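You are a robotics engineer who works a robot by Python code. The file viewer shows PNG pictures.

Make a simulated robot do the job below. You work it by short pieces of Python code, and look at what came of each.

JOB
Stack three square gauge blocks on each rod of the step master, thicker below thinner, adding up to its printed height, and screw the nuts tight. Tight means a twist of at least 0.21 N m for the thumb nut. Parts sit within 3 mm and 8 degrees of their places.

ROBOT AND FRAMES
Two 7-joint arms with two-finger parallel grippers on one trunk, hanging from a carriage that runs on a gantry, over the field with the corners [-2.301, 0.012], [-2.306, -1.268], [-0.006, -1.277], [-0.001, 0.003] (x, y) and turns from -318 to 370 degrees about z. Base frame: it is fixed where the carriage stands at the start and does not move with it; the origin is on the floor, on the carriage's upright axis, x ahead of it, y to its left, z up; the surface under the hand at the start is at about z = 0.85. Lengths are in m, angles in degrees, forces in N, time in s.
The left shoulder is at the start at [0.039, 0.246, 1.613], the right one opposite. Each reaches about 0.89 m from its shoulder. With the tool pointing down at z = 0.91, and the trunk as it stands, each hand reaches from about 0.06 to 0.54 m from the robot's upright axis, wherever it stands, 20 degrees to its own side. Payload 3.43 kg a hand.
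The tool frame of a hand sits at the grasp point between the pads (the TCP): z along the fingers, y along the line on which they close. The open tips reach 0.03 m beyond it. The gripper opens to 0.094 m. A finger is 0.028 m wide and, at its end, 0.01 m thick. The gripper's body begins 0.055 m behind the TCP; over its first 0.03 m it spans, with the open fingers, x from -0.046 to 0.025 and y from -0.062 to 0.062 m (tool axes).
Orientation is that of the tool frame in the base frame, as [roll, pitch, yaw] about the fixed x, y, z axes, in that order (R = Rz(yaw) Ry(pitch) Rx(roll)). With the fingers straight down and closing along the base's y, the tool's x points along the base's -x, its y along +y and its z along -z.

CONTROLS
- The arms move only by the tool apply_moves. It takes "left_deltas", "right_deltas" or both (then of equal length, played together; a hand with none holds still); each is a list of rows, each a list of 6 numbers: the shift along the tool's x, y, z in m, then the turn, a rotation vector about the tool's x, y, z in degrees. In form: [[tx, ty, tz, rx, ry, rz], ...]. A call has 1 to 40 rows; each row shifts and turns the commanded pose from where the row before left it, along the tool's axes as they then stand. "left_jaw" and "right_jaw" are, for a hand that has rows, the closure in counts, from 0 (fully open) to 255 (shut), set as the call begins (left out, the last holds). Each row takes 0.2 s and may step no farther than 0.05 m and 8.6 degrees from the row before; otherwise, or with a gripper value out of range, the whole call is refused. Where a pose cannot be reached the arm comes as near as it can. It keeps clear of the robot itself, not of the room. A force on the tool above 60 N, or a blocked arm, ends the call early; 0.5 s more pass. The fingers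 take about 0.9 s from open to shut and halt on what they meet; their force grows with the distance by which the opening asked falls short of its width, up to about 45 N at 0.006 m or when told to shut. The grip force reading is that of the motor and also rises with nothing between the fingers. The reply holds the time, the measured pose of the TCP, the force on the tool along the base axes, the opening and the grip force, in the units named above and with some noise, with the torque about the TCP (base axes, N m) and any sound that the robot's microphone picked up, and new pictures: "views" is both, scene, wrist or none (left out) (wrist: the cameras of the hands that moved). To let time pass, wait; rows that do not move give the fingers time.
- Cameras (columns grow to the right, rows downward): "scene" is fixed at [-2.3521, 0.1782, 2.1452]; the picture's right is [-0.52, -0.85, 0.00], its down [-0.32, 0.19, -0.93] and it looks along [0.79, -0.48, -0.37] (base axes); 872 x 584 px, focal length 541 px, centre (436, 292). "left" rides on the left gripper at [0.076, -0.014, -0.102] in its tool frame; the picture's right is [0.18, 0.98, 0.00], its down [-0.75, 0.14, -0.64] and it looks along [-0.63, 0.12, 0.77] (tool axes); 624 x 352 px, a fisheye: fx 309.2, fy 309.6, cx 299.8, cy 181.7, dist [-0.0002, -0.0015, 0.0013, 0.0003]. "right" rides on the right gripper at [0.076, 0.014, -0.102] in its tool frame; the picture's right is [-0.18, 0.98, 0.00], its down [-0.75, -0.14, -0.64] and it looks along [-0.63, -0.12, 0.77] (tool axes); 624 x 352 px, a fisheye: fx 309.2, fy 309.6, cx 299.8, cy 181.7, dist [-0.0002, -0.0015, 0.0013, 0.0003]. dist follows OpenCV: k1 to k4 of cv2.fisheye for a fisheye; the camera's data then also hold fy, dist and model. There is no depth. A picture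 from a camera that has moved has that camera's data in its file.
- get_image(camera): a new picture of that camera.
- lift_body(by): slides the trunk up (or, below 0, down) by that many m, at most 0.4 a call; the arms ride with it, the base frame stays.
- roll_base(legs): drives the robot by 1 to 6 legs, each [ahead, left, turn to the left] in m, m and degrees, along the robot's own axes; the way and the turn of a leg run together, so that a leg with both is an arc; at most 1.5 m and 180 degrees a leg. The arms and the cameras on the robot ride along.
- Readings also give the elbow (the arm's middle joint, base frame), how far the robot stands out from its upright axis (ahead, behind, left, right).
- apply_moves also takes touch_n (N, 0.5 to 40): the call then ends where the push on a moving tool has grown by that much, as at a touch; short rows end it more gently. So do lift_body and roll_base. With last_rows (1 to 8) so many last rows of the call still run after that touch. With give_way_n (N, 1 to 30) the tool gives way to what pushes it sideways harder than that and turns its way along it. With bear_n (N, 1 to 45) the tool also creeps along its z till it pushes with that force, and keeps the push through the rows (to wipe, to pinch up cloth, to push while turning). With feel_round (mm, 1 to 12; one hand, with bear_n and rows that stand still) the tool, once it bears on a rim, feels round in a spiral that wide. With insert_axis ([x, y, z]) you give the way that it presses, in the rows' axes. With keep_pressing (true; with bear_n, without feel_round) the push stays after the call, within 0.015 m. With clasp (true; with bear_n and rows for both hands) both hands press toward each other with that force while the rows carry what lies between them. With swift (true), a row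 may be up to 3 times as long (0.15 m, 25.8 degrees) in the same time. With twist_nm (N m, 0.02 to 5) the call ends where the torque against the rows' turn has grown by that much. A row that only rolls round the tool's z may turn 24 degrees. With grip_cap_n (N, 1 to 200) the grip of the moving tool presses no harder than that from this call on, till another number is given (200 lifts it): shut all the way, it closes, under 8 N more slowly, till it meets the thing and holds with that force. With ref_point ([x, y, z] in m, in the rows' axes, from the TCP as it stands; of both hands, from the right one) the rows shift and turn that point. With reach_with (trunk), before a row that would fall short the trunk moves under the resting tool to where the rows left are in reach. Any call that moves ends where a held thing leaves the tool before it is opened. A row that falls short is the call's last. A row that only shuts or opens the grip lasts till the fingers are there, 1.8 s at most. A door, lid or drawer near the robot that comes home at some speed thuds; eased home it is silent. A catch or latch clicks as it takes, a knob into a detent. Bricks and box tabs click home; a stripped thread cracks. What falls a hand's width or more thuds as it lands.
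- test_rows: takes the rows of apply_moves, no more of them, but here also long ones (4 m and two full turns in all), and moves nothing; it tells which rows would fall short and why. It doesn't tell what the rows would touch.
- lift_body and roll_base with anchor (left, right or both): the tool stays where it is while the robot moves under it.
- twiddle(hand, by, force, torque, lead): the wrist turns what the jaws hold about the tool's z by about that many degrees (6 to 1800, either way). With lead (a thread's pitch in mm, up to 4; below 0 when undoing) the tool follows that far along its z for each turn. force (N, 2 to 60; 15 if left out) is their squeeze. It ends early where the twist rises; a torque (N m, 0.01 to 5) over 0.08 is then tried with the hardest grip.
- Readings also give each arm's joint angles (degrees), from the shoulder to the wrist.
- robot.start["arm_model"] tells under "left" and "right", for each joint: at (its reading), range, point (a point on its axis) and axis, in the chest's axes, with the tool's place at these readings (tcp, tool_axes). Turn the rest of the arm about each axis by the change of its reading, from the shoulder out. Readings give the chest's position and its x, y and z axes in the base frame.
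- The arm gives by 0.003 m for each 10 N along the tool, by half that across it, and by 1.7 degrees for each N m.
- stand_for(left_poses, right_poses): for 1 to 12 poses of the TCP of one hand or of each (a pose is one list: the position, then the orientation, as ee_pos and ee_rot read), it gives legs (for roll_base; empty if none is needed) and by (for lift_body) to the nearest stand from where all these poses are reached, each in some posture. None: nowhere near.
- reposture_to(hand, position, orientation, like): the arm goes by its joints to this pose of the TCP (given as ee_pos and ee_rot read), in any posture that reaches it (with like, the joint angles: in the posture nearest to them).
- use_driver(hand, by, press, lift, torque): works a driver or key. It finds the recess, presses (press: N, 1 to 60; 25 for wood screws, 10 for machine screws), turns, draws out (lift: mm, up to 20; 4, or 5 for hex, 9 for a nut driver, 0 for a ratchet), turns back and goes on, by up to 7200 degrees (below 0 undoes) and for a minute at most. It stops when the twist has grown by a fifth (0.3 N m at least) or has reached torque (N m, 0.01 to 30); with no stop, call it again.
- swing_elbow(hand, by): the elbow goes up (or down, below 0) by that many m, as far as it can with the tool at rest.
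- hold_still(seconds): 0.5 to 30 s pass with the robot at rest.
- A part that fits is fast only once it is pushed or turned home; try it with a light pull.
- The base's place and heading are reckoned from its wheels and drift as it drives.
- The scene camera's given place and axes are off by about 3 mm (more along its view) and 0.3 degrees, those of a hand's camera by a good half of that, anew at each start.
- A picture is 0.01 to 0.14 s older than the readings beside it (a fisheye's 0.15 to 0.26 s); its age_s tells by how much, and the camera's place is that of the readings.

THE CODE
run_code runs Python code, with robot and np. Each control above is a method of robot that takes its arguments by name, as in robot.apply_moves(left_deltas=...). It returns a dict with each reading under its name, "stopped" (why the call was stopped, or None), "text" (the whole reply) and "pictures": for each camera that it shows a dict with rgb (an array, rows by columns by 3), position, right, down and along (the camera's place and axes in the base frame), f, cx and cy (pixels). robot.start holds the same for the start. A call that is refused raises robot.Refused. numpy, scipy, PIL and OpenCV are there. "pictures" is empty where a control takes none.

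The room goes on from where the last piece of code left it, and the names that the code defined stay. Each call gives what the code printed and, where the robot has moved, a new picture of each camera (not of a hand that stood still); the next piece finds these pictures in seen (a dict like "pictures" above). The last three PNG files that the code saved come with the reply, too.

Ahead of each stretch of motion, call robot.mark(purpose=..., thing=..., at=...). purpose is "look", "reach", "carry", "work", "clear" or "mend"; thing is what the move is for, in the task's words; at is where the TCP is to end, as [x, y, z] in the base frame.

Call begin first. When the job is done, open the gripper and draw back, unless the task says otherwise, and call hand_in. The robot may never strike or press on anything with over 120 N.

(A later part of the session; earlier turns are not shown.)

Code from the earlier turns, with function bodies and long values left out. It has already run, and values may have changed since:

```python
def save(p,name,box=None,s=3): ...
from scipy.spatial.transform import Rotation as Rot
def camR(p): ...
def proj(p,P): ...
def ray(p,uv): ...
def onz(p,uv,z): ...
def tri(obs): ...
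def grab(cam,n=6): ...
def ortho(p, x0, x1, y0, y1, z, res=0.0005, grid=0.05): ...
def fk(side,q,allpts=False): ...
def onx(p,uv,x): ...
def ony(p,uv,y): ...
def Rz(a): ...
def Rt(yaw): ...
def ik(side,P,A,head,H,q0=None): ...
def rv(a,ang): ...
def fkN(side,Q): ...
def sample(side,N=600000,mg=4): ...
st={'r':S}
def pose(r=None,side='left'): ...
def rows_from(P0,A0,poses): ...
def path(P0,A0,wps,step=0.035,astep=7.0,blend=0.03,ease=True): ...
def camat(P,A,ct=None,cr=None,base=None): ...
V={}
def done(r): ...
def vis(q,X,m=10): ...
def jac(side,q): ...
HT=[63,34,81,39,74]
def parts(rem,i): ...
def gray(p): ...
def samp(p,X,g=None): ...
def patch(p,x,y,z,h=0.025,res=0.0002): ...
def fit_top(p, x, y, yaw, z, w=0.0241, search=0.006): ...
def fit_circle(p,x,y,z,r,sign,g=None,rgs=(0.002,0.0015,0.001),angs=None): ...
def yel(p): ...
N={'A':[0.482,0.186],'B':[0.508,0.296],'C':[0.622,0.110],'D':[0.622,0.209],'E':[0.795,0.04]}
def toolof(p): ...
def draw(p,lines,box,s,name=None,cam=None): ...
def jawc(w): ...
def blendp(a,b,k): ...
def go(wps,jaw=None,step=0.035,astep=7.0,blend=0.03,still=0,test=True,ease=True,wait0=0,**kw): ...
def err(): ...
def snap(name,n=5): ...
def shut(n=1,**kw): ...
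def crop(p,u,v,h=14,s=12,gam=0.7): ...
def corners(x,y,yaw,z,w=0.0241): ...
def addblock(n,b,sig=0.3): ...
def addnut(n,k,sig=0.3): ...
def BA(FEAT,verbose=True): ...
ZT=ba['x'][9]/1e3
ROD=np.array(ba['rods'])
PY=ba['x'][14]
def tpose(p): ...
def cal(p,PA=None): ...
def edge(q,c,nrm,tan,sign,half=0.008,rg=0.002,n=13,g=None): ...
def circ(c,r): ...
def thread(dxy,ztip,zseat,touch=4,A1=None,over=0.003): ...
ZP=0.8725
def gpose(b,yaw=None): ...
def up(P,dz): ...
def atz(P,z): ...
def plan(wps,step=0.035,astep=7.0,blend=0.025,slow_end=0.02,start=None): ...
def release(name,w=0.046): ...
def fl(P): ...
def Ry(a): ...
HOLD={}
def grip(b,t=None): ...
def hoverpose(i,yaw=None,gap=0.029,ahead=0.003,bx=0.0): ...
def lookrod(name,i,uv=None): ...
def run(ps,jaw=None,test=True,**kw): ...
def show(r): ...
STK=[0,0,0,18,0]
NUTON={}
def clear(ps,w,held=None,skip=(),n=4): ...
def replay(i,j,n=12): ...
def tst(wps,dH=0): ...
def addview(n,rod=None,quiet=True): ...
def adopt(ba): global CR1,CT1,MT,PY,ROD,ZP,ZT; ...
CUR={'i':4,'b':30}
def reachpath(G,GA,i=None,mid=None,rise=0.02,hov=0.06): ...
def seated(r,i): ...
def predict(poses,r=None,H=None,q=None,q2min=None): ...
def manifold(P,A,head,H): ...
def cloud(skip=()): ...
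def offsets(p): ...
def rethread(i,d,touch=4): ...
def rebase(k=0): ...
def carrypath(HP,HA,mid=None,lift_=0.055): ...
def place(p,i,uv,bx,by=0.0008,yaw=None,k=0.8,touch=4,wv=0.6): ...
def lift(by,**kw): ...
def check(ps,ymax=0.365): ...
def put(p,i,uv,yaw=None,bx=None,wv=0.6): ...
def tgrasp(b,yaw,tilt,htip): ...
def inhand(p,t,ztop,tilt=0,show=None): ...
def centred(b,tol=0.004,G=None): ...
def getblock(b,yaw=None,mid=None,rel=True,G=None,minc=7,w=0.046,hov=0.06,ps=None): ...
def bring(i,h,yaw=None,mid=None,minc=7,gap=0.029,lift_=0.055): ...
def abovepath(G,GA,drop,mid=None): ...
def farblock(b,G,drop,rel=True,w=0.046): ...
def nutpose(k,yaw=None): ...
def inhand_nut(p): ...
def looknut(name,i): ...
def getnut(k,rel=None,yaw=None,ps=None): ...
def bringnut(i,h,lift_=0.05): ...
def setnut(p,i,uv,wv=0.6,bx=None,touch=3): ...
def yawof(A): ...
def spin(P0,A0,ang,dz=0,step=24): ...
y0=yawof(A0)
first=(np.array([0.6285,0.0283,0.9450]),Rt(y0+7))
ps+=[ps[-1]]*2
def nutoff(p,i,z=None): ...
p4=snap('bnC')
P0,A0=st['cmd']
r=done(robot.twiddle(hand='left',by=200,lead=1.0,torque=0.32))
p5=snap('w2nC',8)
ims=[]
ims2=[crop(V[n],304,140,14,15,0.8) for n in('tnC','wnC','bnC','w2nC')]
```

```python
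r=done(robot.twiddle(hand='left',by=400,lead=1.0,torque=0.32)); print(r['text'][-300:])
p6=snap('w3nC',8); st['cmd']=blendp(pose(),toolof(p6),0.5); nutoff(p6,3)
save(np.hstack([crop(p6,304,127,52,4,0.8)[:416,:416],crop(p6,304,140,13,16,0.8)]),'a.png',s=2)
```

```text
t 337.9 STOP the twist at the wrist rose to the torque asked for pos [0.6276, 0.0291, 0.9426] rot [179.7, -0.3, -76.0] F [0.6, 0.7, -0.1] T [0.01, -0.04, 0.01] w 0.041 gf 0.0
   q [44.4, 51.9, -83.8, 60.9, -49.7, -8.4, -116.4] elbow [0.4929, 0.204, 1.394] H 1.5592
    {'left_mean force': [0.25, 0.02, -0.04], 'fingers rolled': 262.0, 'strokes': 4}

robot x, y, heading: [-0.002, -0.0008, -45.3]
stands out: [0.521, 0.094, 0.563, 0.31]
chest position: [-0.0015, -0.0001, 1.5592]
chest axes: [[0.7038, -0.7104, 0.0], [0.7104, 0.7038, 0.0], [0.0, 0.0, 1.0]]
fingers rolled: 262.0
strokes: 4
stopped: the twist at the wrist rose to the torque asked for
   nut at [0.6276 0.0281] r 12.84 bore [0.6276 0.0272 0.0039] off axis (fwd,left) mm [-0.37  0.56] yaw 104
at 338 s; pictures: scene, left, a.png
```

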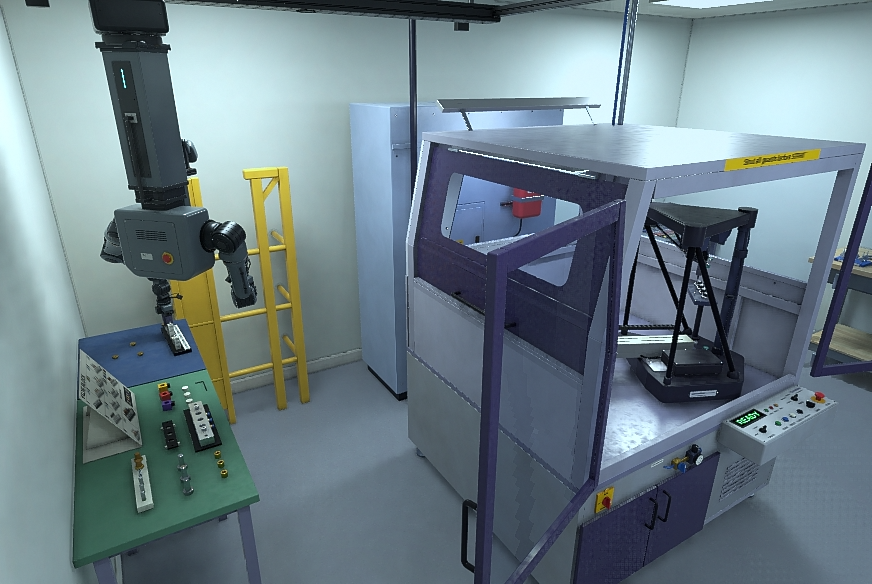

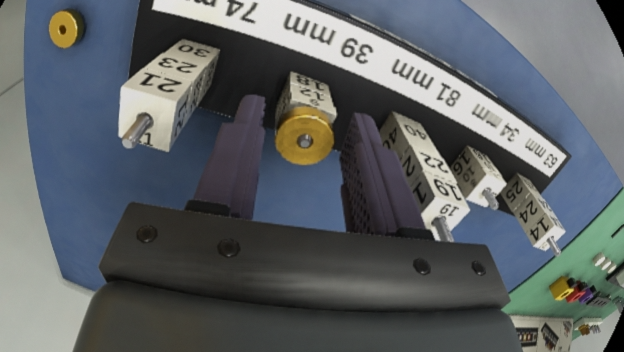

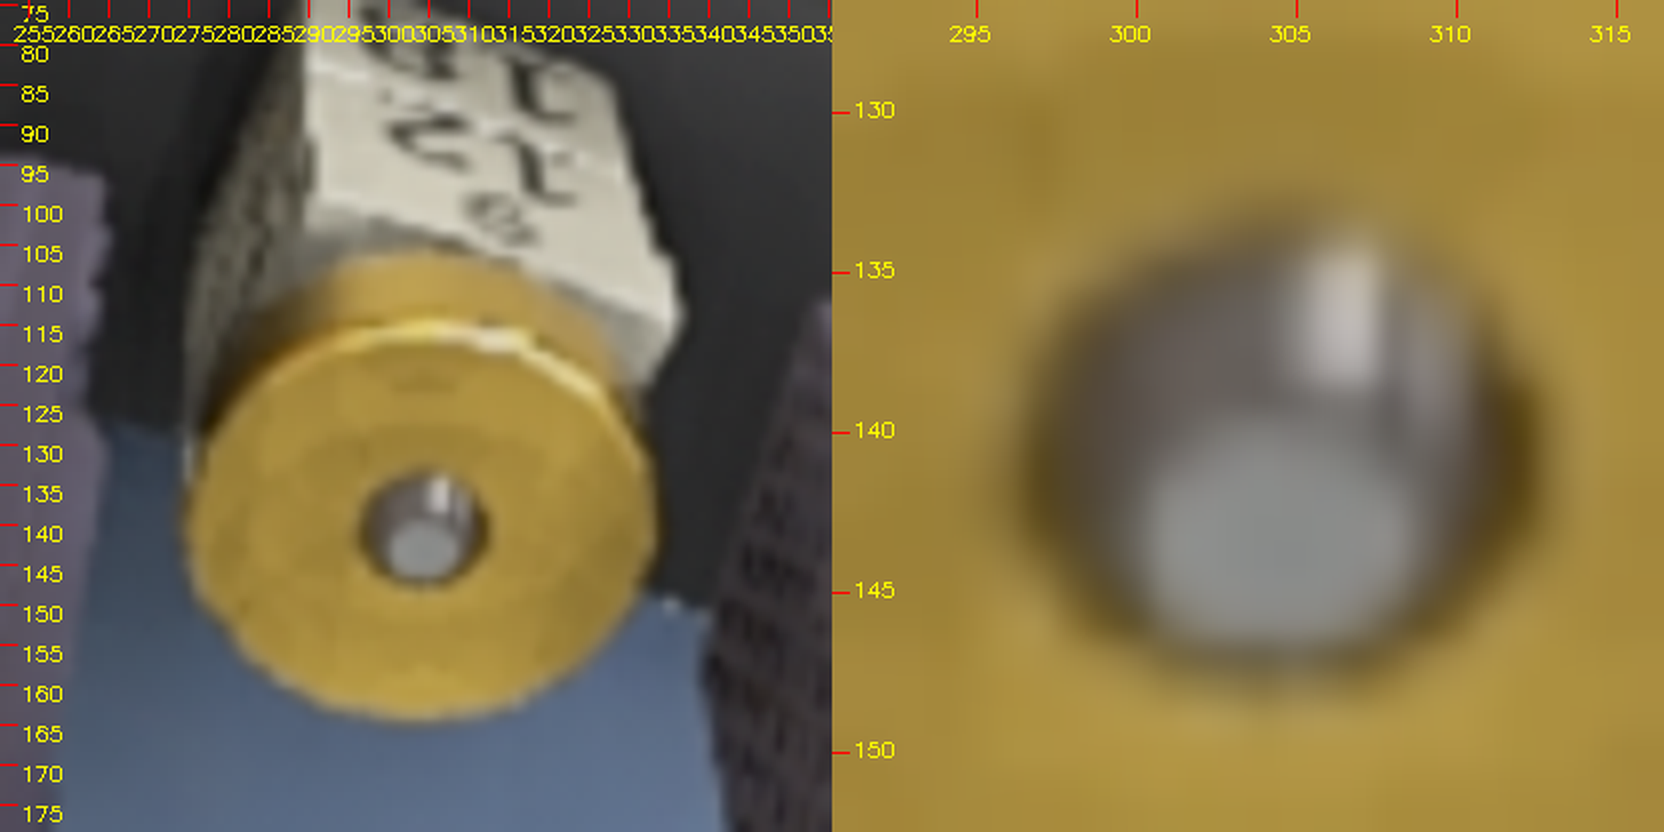

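```python
NUTON['C']=3; CUR.update(i=3); NT=0.0042; AX=np.array([-0.0003,0.0008])
def wind(Ps_,A0,A1,total,n,lo=0.0,hi=1.0):
    """n rows along the positions Ps_ (start first), turning by total degrees about the vertical on the way"""
    Ps_=np.array(Ps_); u=np.linspace(0,1,len(Ps_)); out=[]; Ar=Rz(-total)@A1
    for k in range(1,n+1):
        s=k/n; P=np.array([np.interp(s,u,Ps_[:,j]) for j in range(3)]); f=float(np.clip((s-lo)/(hi-lo),0,1))
        out.append((P,Rz(total*f)@blendp((P,A0),(P,Ar),min(1,f*3))[1]))
    return out
def windpath(ps,total,A1,lo=0.0,hi=0.9):
    P0,A0=st['cmd']; n=max(len(ps),int(np.ceil(abs(total)/8.2/(hi-lo)))); return wind([P0]+[a[0] for a in ps],A0,A1,total,n,lo,hi)
def nutreach(k,total,drop=0):
    y=yawof(st['cmd'][1])+total; G,GA=nutpose(k,y); A0=st['cmd'][1]
    base=abovepath(G,A0,drop) if drop else reachpath(G,A0)
    return y,windpath(base,total,GA)
def getnut(k,yaw,ps,drop=0):
    G,GA=nutpose(k,yaw); assert check(ps) and clear(ps+[(G,GA)],0.05)>7
    robot.mark(purpose='reach',thing='thumb nut',at=fl(G))
    run(ps,jaw=jawc(0.05)); err()
    if drop: lift(-drop); err()
    p=snap('an'+k,3); c,d=nutoff(p,0,ZT+0.0135); assert np.linalg.norm(d-AX*1e3)<5e-3*1e3 or True
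    return c,d
y,ps=nutreach('D',125); print(len(ps),y)
for o in predict(ps,q2min=-5)[::4]: print(np.round(o[0]),np.round(o[1],3),round(o[2],4))
c,d=getnut('D',y,ps)
```

```text
17 229.0609544057284
[  44.   53.  -81.   63.  -52.  -10. -108.] [0.495 0.208 1.398] 0.0
[ 37.  62. -73.  72. -53. -12. -78.] [0.488 0.259 1.416] 0.0
[ 27.  67. -68.  71. -47.  -8. -51.] [0.472 0.299 1.422] 0.0
[ 19.  63. -64.  60. -41.  -3. -27.] [0.457 0.298 1.395] 0.0
[ 18.  57. -60.  50. -41.  -3. -14.] [0.447 0.279 1.366] 0.0
   elbow ymax 0.308 end [0.447 0.279 1.366] q end [ 18.  57. -60.  50. -41.  -3. -14.] err 0.0000 | every row is in reach
   clearance [(9.7, 'stack4', 'fing-1', 0), (10.2, 'nut3', 'tip1', 1), (10.2, 'nutD', 'tip1', 14), (11.1, 'stack3', 'tip1', 0)]
t 341.9   pos [0.6226, 0.2118, 0.8824] rot [-179.9, 0.0, 49.1] F [-0.1, 0.5, 0.0] T [0.0, 0.0, -0.03] w 0.0499 gf 0.0
   q [17.1, 56.6, -59.0, 49.6, -41.8, -3.2, -15.1] elbow [0.4462, 0.2798, 1.3653] H 1.5592
   read-cmd [ 0.5  1.3 -1.7] [0.07 0.08 0.04] cam-cmd [-0.6  0.3  0.7] [-0.02  0.11  0.07]
   nut at [0.6257 0.2099] r 13.91 bore [0.6255 0.2102 0.0042] off axis (fwd,left) mm [-1.36  3.71] yaw -131
at 342 s; pictures: scene, left
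```

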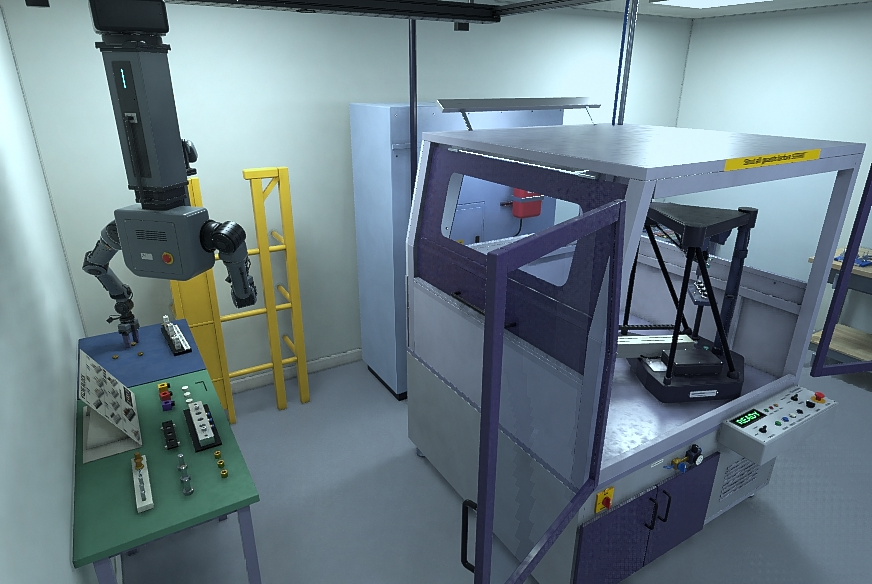

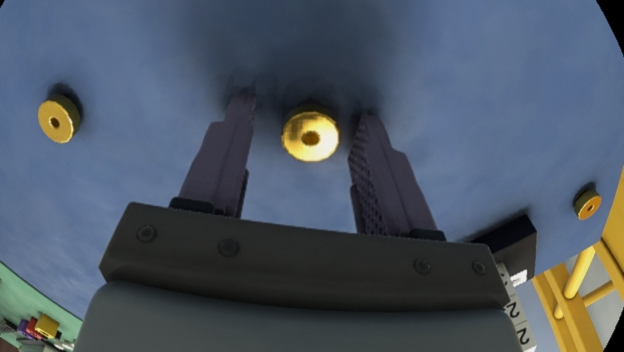

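```python
def gripnut(k,d,kx=0.5):
    P0,A0=st['cmd']; e=(d-AX)*[kx,0.9]
    r=run([(P0+Rz(yawof(A0))@np.r_[e,0],A0)]*1+[(P0+Rz(yawof(A0))@np.r_[e,0],A0)]*0,jaw=255)
    if r['left_finger_force']<30: r=shut(1)
    p=snap('gn'+k,4); P,A=tpose(p); yaw=yawof(A); z=Rz(-yaw)@A[:,2]; tilt=np.degrees(np.arctan2(-z[0],-z[2])); zc=0.6*P[2]+0.4*st['cmd'][0][2]
    HOLD.clear(); HOLD.update(b='n'+k,t=13.5,tilt=tilt,ztop=ZT+0.0137-zc,zbot=ZT-zc,yaw=yaw); print('   hold',HOLD)
    assert 0.024<r['left_grip_width']<0.030
    return inhand_nut(p)
def bringnut(i,h,total,lift_=0.05,pre=None):
    k=HOLD['b'][1]; P0,A0=st['cmd']; yaw=yawof(A0)+total; HP,HA=hoverpose(i,yaw,bx=h['hx'])
    base=(pre or carrypath(HP,A0,None,lift_)[:-3]); ps=windpath(base,total,HA,0.05 if lift_ else 0,0.92); ps+=[ps[-1]]*3
    assert check(ps) and clear(ps,0.028,HOLD,skip=(k,))>7
    robot.mark(purpose='carry',thing='thumb nut to the %d mm rod'%HT[i],at=fl(atz(ROD[i],ROD[i][2]-0.012-HOLD['zbot'])))
    run(ps); err(); return looknut('r'+HOLD['b'],i)
h=gripnut('D',d); p=bringnut(2,h,(PY-yawof(st['cmd'][1]))%360)
```

```text
t 343.0   pos [0.625, 0.2097, 0.8827] rot [-179.9, -0.1, 49.1] F [0.1, -0.4, 0.3] T [-0.01, 0.0, -0.02] w 0.0258 gf 44.6
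   q [17.6, 56.3, -59.0, 48.9, -42.0, -3.1, -15.3] elbow [0.45, 0.2743, 1.3633] H 1.5592
   hold {'b': 'nD', 't': 13.5, 'tilt': np.float64(0.06072470361589017), 'ztop': np.float64(-0.020249575906054362), 'zbot': np.float64(-0.03394957590605441), 'yaw': np.float64(-130.84446399008903)}
   nut rim [ 0.11  0.79 13.91] bore [0.3  0.67 4.21]
   elbow ymax 0.326 end [0.44  0.279 1.357] q end [ 12.  53. -27.  89. -77. -35. 146.] err 0.0000 | every row is in reach
   clearance [(29.0, 'rod2', 'held', 18), (43.2, 'stack2', 'held', 13), (74.3, 'nut3', 'held', 11), (82.0, 'rod3', 'held', 11)]
t 347.5   pos [0.5618, 0.0248, 1.0312] rot [179.8, 0.0, -176.7] F [0.3, -0.2, -1.5] T [-0.02, 0.0, -0.02] w 0.0258 gf 45.0
   q [12.9, 53.6, -28.4, 88.4, -76.6, -35.2, 146.1] elbow [0.4435, 0.2784, 1.3582] H 1.5592
    {'left_mean force': [0.23, 0.29, 0.02]}
   read-cmd [-0.3 -0.5 -0.8] [ 0.2  -0.05 -0.16] cam-cmd [-0.1  0.5 -0.7] [ 0.28 -0.18 -0.18]
   nut rim [ 0.15  0.81 13.7 ] bore [0.65 0.84 3.75]
   expect tip at [303.6  97.7]
at 348 s; pictures: scene, left, a.png
```

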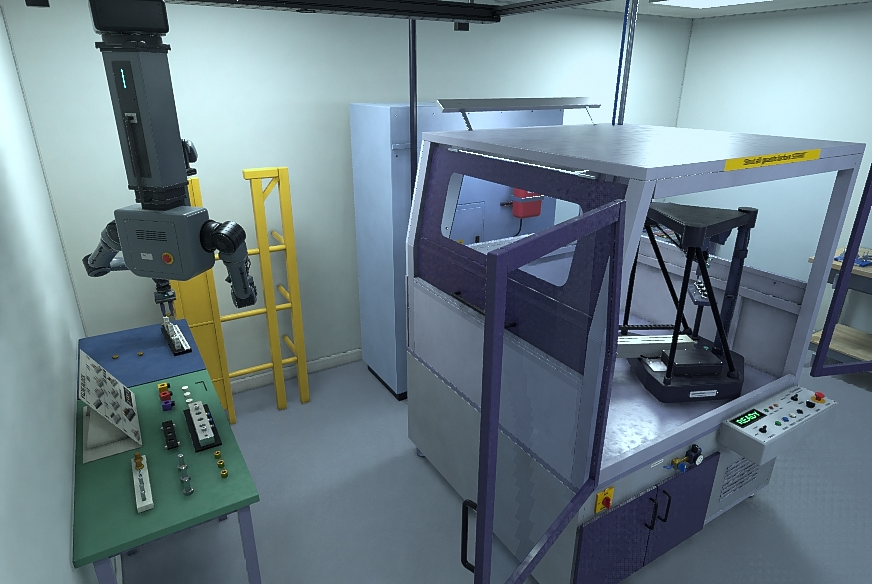

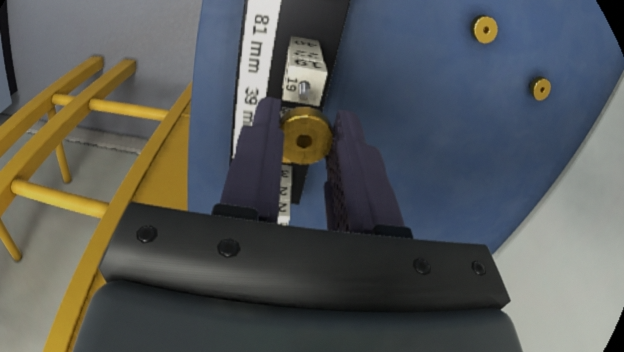

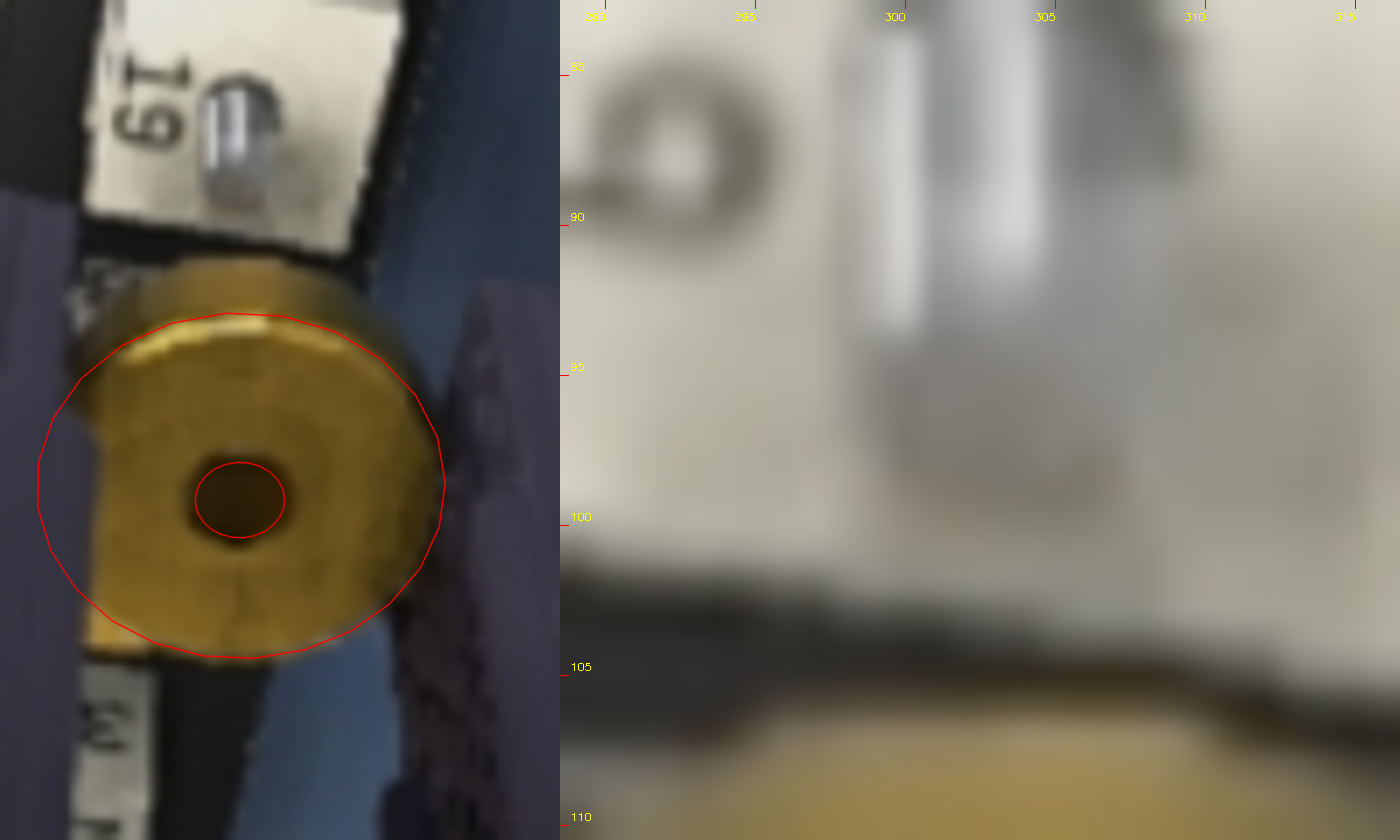

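```python
def setnut(p,i,uv,wv=0.6,bx=None,touch=3):
    h=HOLD['h']; bx=h['hx'] if bx is None else bx; P,A=tpose(p); Xr=onz(cal(p),uv,ROD[i][2]); print('   rod diff',np.round((Xr-ROD[i])*1e3,1))
    Aw=Rz(yawof(A))@Ry(HOLD['tilt'])@Rt(0); print('   lean',np.round(Rot.from_matrix(Aw@A.T).as_rotvec(degrees=True),2))
    off=A@(Ry(HOLD['tilt'])@Rt(0)).T@np.array([bx,0.0008,HOLD['zbot']]); d1=(Xr-off-P)[:2]; d2=(ROD[i]-off-st['cmd'][0])[:2]; d=wv*d1+(1-wv)*d2
    print('   shift seen',np.round(d1*1e3,2),'reckoned',np.round(d2*1e3,2))
    P0,A0=st['cmd']; zt=ROD[i][2]-HOLD['zbot']; z1=zt+0.004
    ps=[(np.r_[P0[:2]+d*k,P0[2]+(z1-P0[2])*m],A0) for k,m in((0.6,0.25),(1,0.55),(1,1))]+[(np.r_[P0[:2]+d,z],A0) for z in np.arange(z1-0.0015,zt-0.0175,-0.0015)]
    r=run(ps,touch_n=touch); err(); s=(zt-r['left_ee_pos'][2])*1e3; print('   sunk over the tip by %.1f mm'%s); return s
def screw(i):
    robot.mark(purpose='work',thing='thumb nut on the %d mm rod'%HT[i],at=fl(up(st['cmd'][0],-0.0045))); tot=0
    for by in(1800,None,400):
        r=done(robot.twiddle(hand='left',by=by or max(300,1900-tot),lead=1.0,torque=0.32)); tot+=r['fingers rolled']
        if r['stopped'] or tot>1850: break
    print('   rolled in all',tot); p=snap('w%d'%i,6); st['cmd']=blendp(pose(),toolof(p),0.5); nutoff(p,i,ZP+STK[i]/1e3+0.013)
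    save(np.hstack([crop(p,304,127,52,4,0.8)[:416,:416],crop(p,304,140,13,16,0.8)]),'a.png',s=2); return r
s=setnut(p,2,(303.7,96.6)); assert 10<s<15
r=screw(2)
```

```text
rod diff [-0.7 -0.1  0. ]
   lean [-0.24  0.11  0.  ]
   shift seen [-3.89 -0.48] reckoned [-3.41 -0.34]
t 351.5 STOP stopped in row 15 (left hand): the force on the tool changed by as much as was asked; the comma pos [0.5593, 0.0257, 0.9909] rot [179.9, 0.0, -176.7] F [-0.2, 0.9, 0.7] T [-0.08, -0.01, -0.01] w 0.0258 gf 45.2
   q [11.9, 50.7, -30.6, 82.7, -69.5, -36.2, 139.5] elbow [0.4294, 0.27, 1.3437] H 1.5592
   read-cmd [0.9 0.8 0. ] [ 0.1  -0.05 -0.16] cam-cmd [ 0.5 -0.5 -0.5] [ 0.27 -0.26 -0.1 ]
   sunk over the tip by 12.1 mm
t 413.5   pos [0.5601, 0.0245, 0.9872] rot [-179.8, 0.1, -127.7] F [-0.3, -1.0, 1.0] T [-0.01, 0.01, 0.0] w 0.0414 gf 0.1
   q [39.8, 60.8, -77.7, 85.3, -54.3, -19.5, -156.9] elbow [0.4901, 0.2518, 1.4174] H 1.5592
    {'left_mean force': [-0.04, -0.03, 0.1], 'fingers rolled': 1210.0, 'strokes': 7}
t 462.0 STOP the twist at the wrist rose to the torque asked for pos [0.5606, 0.0248, 0.985] rot [180.0, -0.3, -91.0] F [-0.2, 0.4, 0.0] T [0.0, 0.0, 0.0] w 0.0412 gf 0.1
   q [34.7, 60.0, -70.2, 84.3, -56.1, -21.1, -122.8] elbow [0.4851, 0.2576, 1.4059] H 1.5592
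    {'left_mean force': [0.43, 0.03, -0.16], 'fingers rolled': 500.0, 'strokes': 5}
   rolled in all 1710.0
   nut at [0.5595 0.024 ] r 13.74 bore [0.5593 0.024  0.0038] off axis (fwd,left) mm [-0.5  0.8] yaw 89
at 462 s; pictures: scene, left, a.png
```

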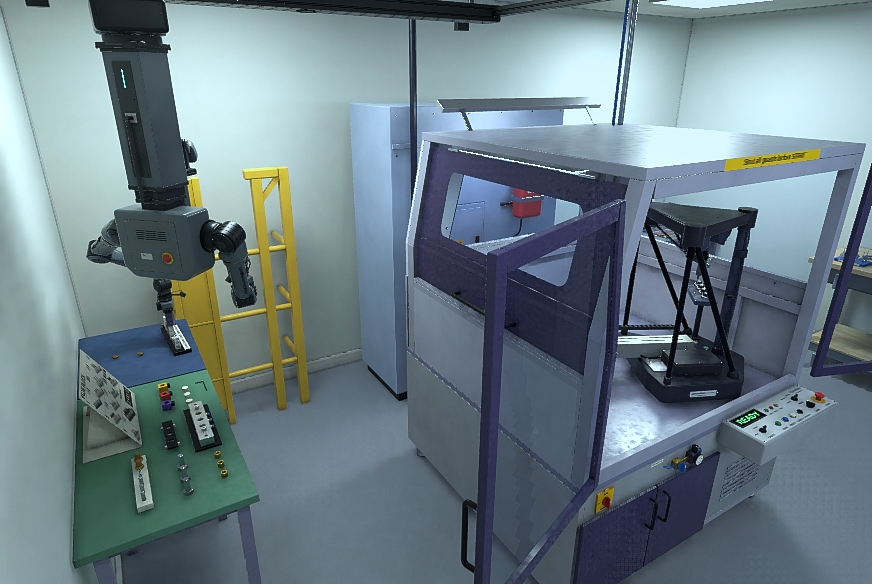

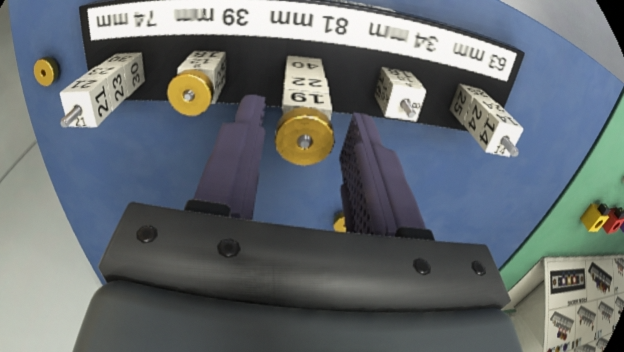

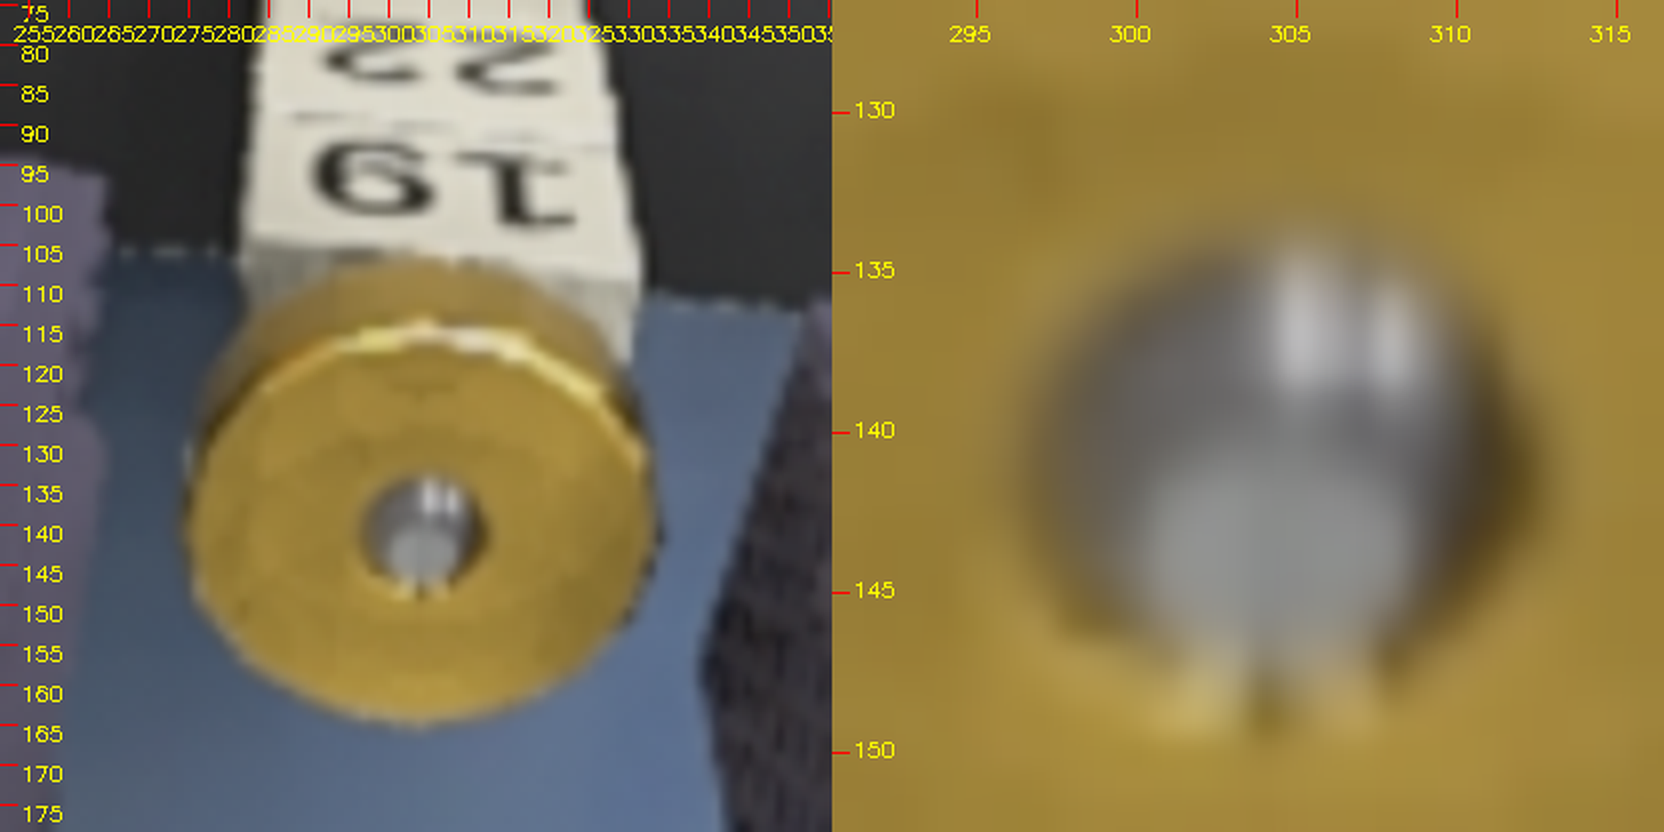

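```python
NUTON['D']=2; CUR.update(i=2); AX=np.array([-0.0005,0.0008]); NT=0.0045
for k,i in(('A',0),('B',1)):
  for tot in(130,200,274):
    y,ps=nutreach(k,tot); G,GA=nutpose(k,y); o=predict(ps,q2min=-5); c0=st['cmd']; st['cmd']=(G,GA)
    HP=ROD[i]+[0,0,0.063]; rest=(PY-y)%360 if tot<270 else 0; ps2=windpath(carrypath(HP,GA,None,0.05)[:-3],rest,Rt(y+rest),0.05,0.92); o2=predict(ps2,q=o[-1][0],q2min=-5); st['cmd']=c0
    print(k,tot,len(ps),'ymax %.3f'%max(a[1][1] for a in o),np.round(o[-1][0]),'%.3f'%max(a[2] for a in o),'| carry ymax %.3f'%max(a[1][1] for a in o2),np.round(o2[-1][0]),'%.3f'%max(a[2] for a in o2))
```

```text
A 130 18 ymax 0.348 [  3.  65. -62.  82. -30. -19.  -9.] 0.000 | carry ymax 0.356 [  4.  54. -37. 108. -72. -44. 163.] 0.000
A 200 28 ymax 0.353 [ -4.  63. -50.  82. -33. -20.  57.] 0.000 | carry ymax 0.362 [  3.  53. -35. 108. -72. -44. 162.] 0.000
A 274 38 ymax 0.361 [-12.  59. -36.  81. -37. -23. 125.] 0.000 | carry ymax 0.370 [  2.  53. -34. 108. -73. -45. 161.] 0.000
B 130 18 ymax 0.367 [ -1.  71. -67.  74. -21.  -5. -12.] 0.000 | carry ymax 0.369 [ 10.  55. -40.  94. -65. -37. 151.] 0.000
B 200 28 ymax 0.371 [ -7.  69. -58.  74. -23.  -6.  55.] 0.000 | carry ymax 0.374 [ 10.  55. -41.  94. -65. -37. 151.] 0.000
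B 274 38 ymax 0.376 [-14.  67. -47.  73. -26.  -7. 125.] 0.000 | carry ymax 0.380 [ 11.  55. -41.  94. -64. -36. 150.] 0.000
at 462 s; pictures: none, as the robot has not moved
```

```python
check.__defaults__=(0.375,)
def nutpose(k,yaw=None):
    yaw=PY if yaw is None else yaw
    return np.array([*N[k],ZT+NT+0.03])-Rz(10)@np.r_[AX,0],Rt(yaw)
y,ps=nutreach('A',125); c,d=getnut('A',y,ps); assert np.linalg.norm(d-AX)<0.005
h=gripnut('A',d,0.3); p=bringnut(0,h,(PY-yawof(st['cmd'][1]))%360)
```

```text
elbow ymax 0.348 end [0.428 0.335 1.391] q end [  3.  65. -62.  82. -30. -18. -14.] err 0.0000 | every row is in reach
   clearance [(10.1, 'nutA', 'tip-1', 14), (10.2, 'nut2', 'tip1', 0), (12.7, 'stack2', 'tip1', 0), (21.1, 'rod2', 'tip1', 0)]
t 465.8   pos [0.4828, 0.1871, 0.8853] rot [180.0, 0.3, 34.1] F [0.3, -0.2, 0.1] T [-0.02, 0.0, 0.0] w 0.05 gf 0.1
   q [2.5, 64.7, -61.0, 82.0, -30.3, -18.2, -13.9] elbow [0.4233, 0.3372, 1.3894] H 1.5592
   read-cmd [-0.7  0.8  0.9] [-0.17  0.25  0.13] cam-cmd [-0.6  1.5 -0.2] [-0.19  0.17  0.13]
   nut at [0.4848 0.1867] r 13.61 bore [0.4849 0.1865 0.004 ] off axis (fwd,left) mm [-1.25  1.69] yaw -146
t 466.8   pos [0.483, 0.1871, 0.8837] rot [-179.9, 0.3, 34.0] F [-0.8, -0.7, -0.2] T [-0.02, -0.02, 0.0] w 0.026 gf 45.0
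   q [2.6, 64.6, -61.0, 81.9, -30.4, -18.2, -13.9] elbow [0.4257, 0.3349, 1.3917] H 1.5592
   hold {'b': 'nA', 't': 13.5, 'tilt': np.float64(-0.32050391628944896), 'ztop': np.float64(-0.020907503098047897), 'zbot': np.float64(-0.03460750309804794), 'yaw': np.float64(-145.96277942829732)}
   nut rim [-0.17  0.51 13.68] bore [0.39 0.93 3.85]
   elbow ymax 0.356 end [0.413 0.302 1.344] q end [  3.  53. -35. 108. -72. -44. 162.] err 0.0000 | every row is in reach
   clearance [(28.9, 'rod0', 'held', 16), (43.5, 'stack0', 'held', 15), (70.1, 'nutB', 'fing-1', 0), (71.6, 'rod1', 'held', 15)]
t 471.7   pos [0.4269, 0.0181, 1.0149] rot [-179.9, 0.1, -176.5] F [-1.2, -0.7, -0.2] T [0.01, -0.04, 0.0] w 0.026 gf 45.3
   q [3.3, 53.5, -35.7, 107.6, -71.9, -44.0, 162.0] elbow [0.4144, 0.3009, 1.3433] H 1.5608
    {'left_mean force': [-0.2, 0.27, -0.5]}
   read-cmd [0.2 1.  0.3] [-0.11  0.21  0.04] cam-cmd [-0.7  0.4 -0.2] [ 0.15  0.1  -0.02]
   nut rim [-1.000e-02  7.800e-01  1.373e+01] bore [0.58 0.91 3.66]
   expect tip at [302.8  96.4]
at 472 s; pictures: scene, left, a.png
```

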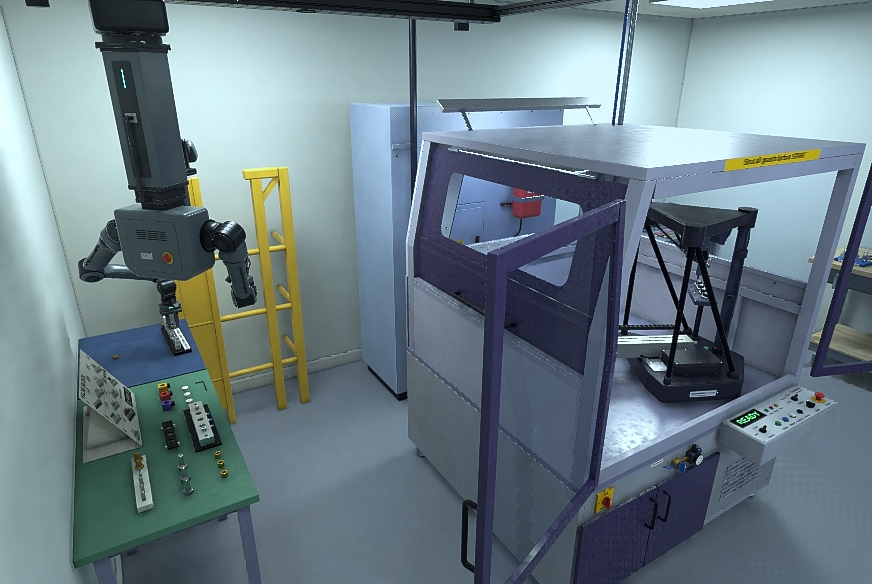

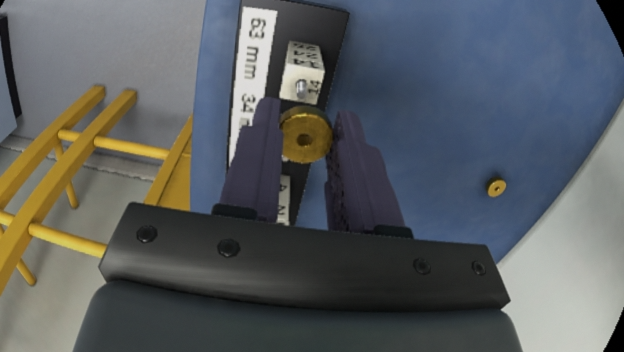

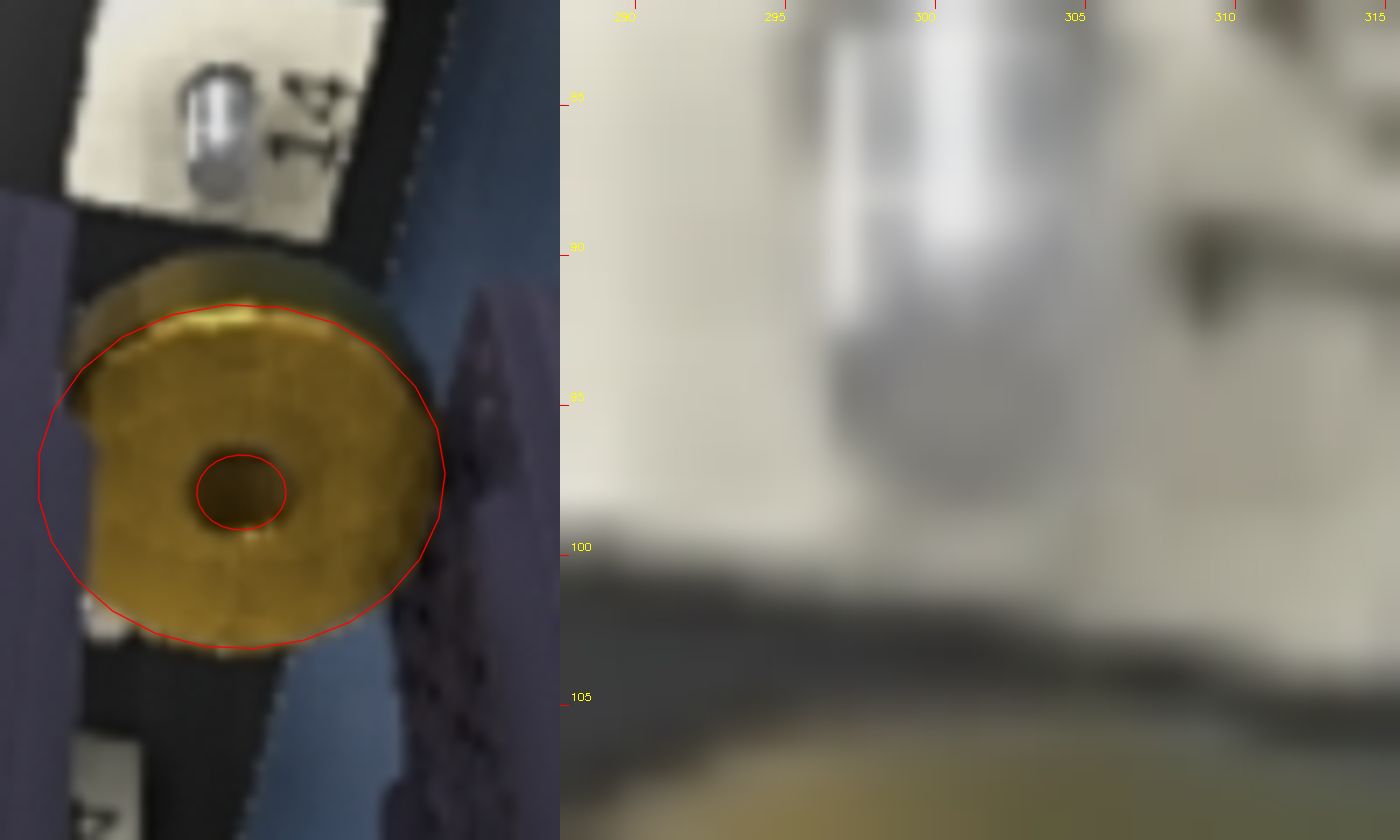

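```python
s=setnut(p,0,(301.0,95.0),wv=0.75); assert 10<s<15
r=screw(0)
```

```text
rod diff [-0.6 -1.2  0. ]
   lean [-0.02 -0.16 -0.  ]
   shift seen [-3.52 -2.17] reckoned [-3.09 -0.21]
t 475.7 STOP stopped in row 15 (left hand): the force on the tool changed by as much as was asked; the comma pos [0.4241, 0.0165, 0.9733] rot [-179.9, 0.1, -176.5] F [0.4, 0.7, -0.1] T [0.01, 0.04, -0.04] w 0.026 gf 44.9
   q [2.1, 50.5, -38.0, 100.9, -63.2, -45.3, 153.0] elbow [0.4032, 0.295, 1.3313] H 1.5608
   read-cmd [0.9 1.1 0. ] [-0.11  0.21  0.04] cam-cmd [ 0.6 -0.2  0.1] [ 0.14  0.11 -0.05]
   sunk over the tip by 12.3 mm
t 537.8   pos [0.424, 0.0166, 0.9695] rot [-179.2, -0.1, -127.3] F [0.2, 0.8, 0.3] T [-0.02, 0.0, 0.01] w 0.0413 gf 0.1
   q [31.2, 59.4, -80.4, 102.5, -49.2, -34.8, -144.9] elbow [0.4724, 0.2632, 1.3938] H 1.5608
    {'left_mean force': [-0.27, -0.03, 0.02], 'fingers rolled': 1210.0, 'strokes': 7}
t 590.0   pos [0.425, 0.0167, 0.9675] rot [-179.4, -0.8, -96.8] F [-0.5, 0.2, 0.7] T [0.01, 0.0, 0.0] w 0.0405 gf 0.0
   q [25.6, 58.8, -73.3, 101.7, -50.3, -35.8, -117.2] elbow [0.4616, 0.2698, 1.3842] H 1.5608
    {'left_mean force': [-0.61, -0.25, -0.18], 'fingers rolled': 690.0, 'strokes': 5}
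   rolled in all 1900.0
   nut at [0.4234 0.0156] r 13.65 bore [0.4234 0.0153 0.0038] off axis (fwd,left) mm [-0.51  1.26] yaw 83
at 590 s; pictures: scene, left, a.png
```

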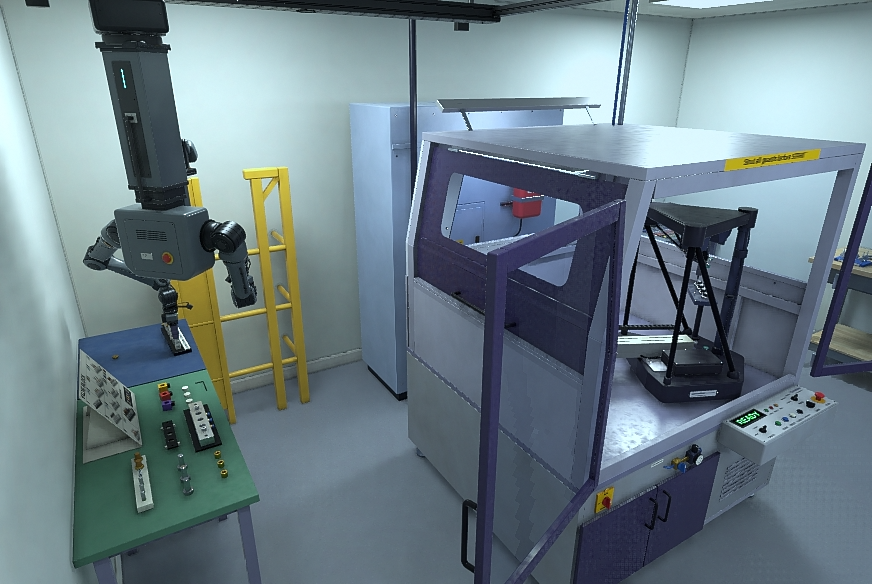

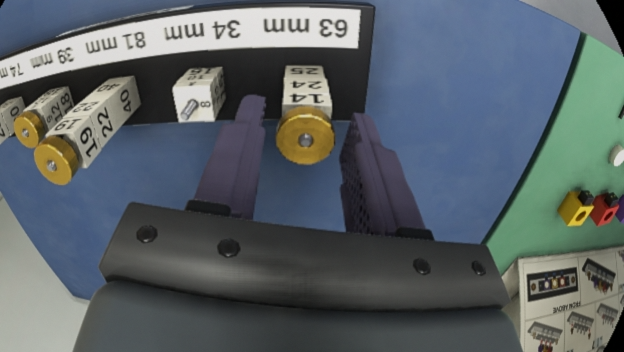

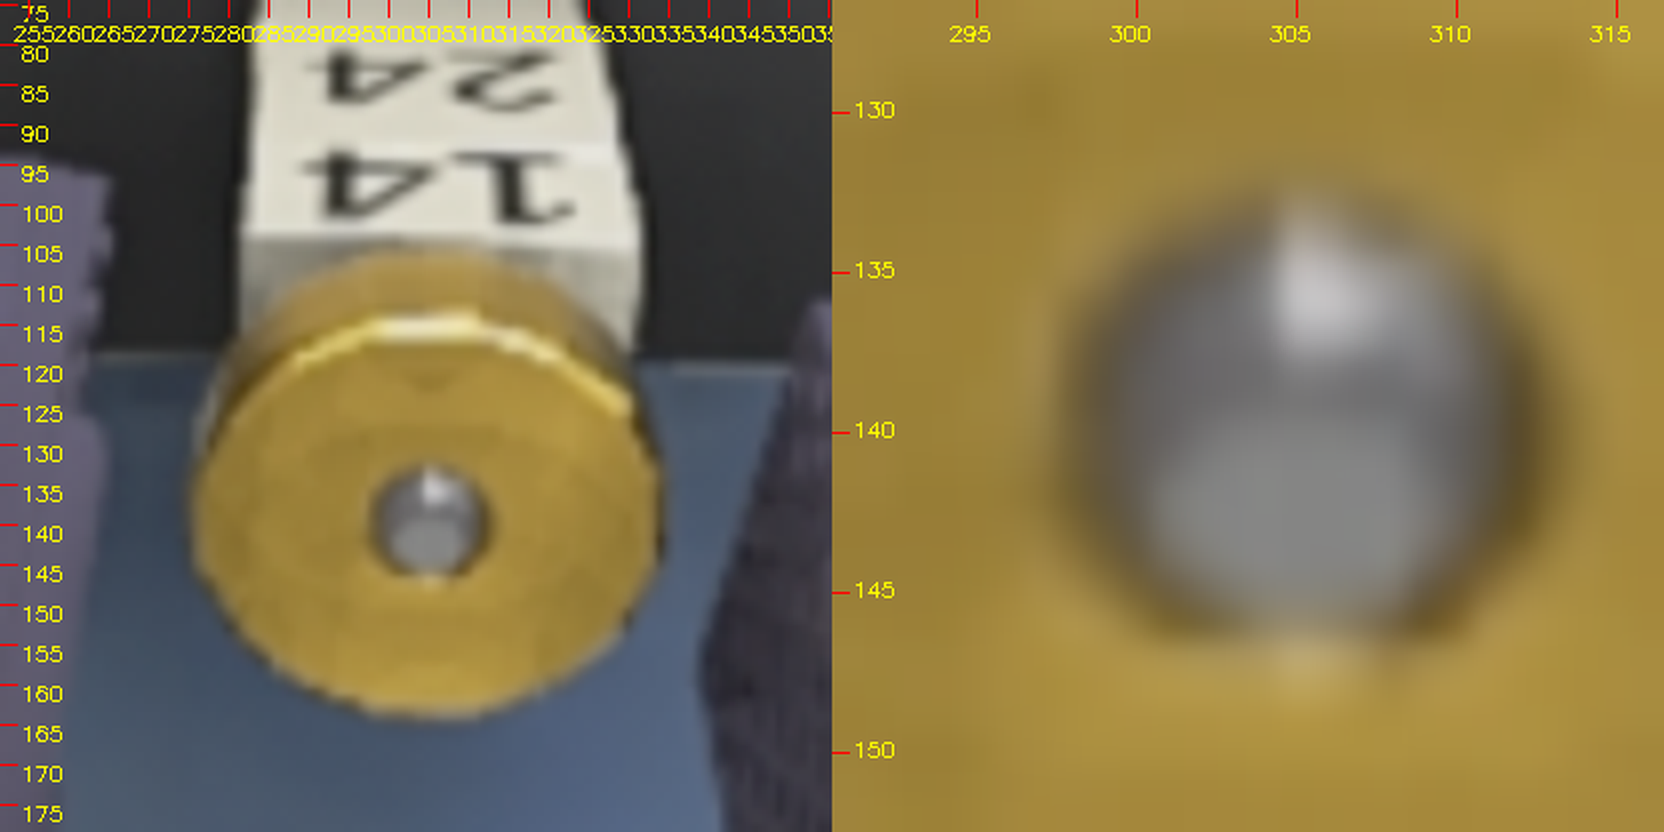

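```python
r=done(robot.twiddle(hand='left',by=300,lead=0.5,torque=0.32)); print(r['text'][-200:])
p=snap('w0b',6); st['cmd']=blendp(pose(),toolof(p),0.5); nutoff(p,0,ZP+STK[0]/1e3+0.013)
save(np.hstack([crop(p,304,127,52,4,0.8)[:416,:416],crop(p,304,140,13,16,0.8)]),'a.png',s=2)
```

```text
t 618.7   pos [0.425, 0.0166, 0.9665] rot [179.6, -1.1, -36.1] F [0.1, -0.1, -0.2] T [-0.02, 0.02, -0.03] w 0.0413 gf 0.0
   q [17.3, 57.5, -62.2, 101.4, -52.6, -38.2, -60.4] elbow [0.4454, 0.2801, 1.3664] H 1.5608
    {'left_mean force': [0.13, -0.25, -0.17], 'fingers rolled': 300.0, 'strokes': 3}
 -45.3]
stands out: [0.512, 0.094, 0.597, 0.31]
chest position: [-0.0009, -0.0003, 1.5608]
chest axes: [[0.7038, -0.7104, 0.0], [0.7104, 0.7038, 0.0], [0.0, 0.0, 1.0]]
fingers rolled: 300.0
strokes: 3
   nut at [0.4248 0.016 ] r 13.75 bore [0.4246 0.0157 0.004 ] off axis (fwd,left) mm [-0.2  0.8] yaw 144
at 619 s; pictures: scene, left, a.png
```

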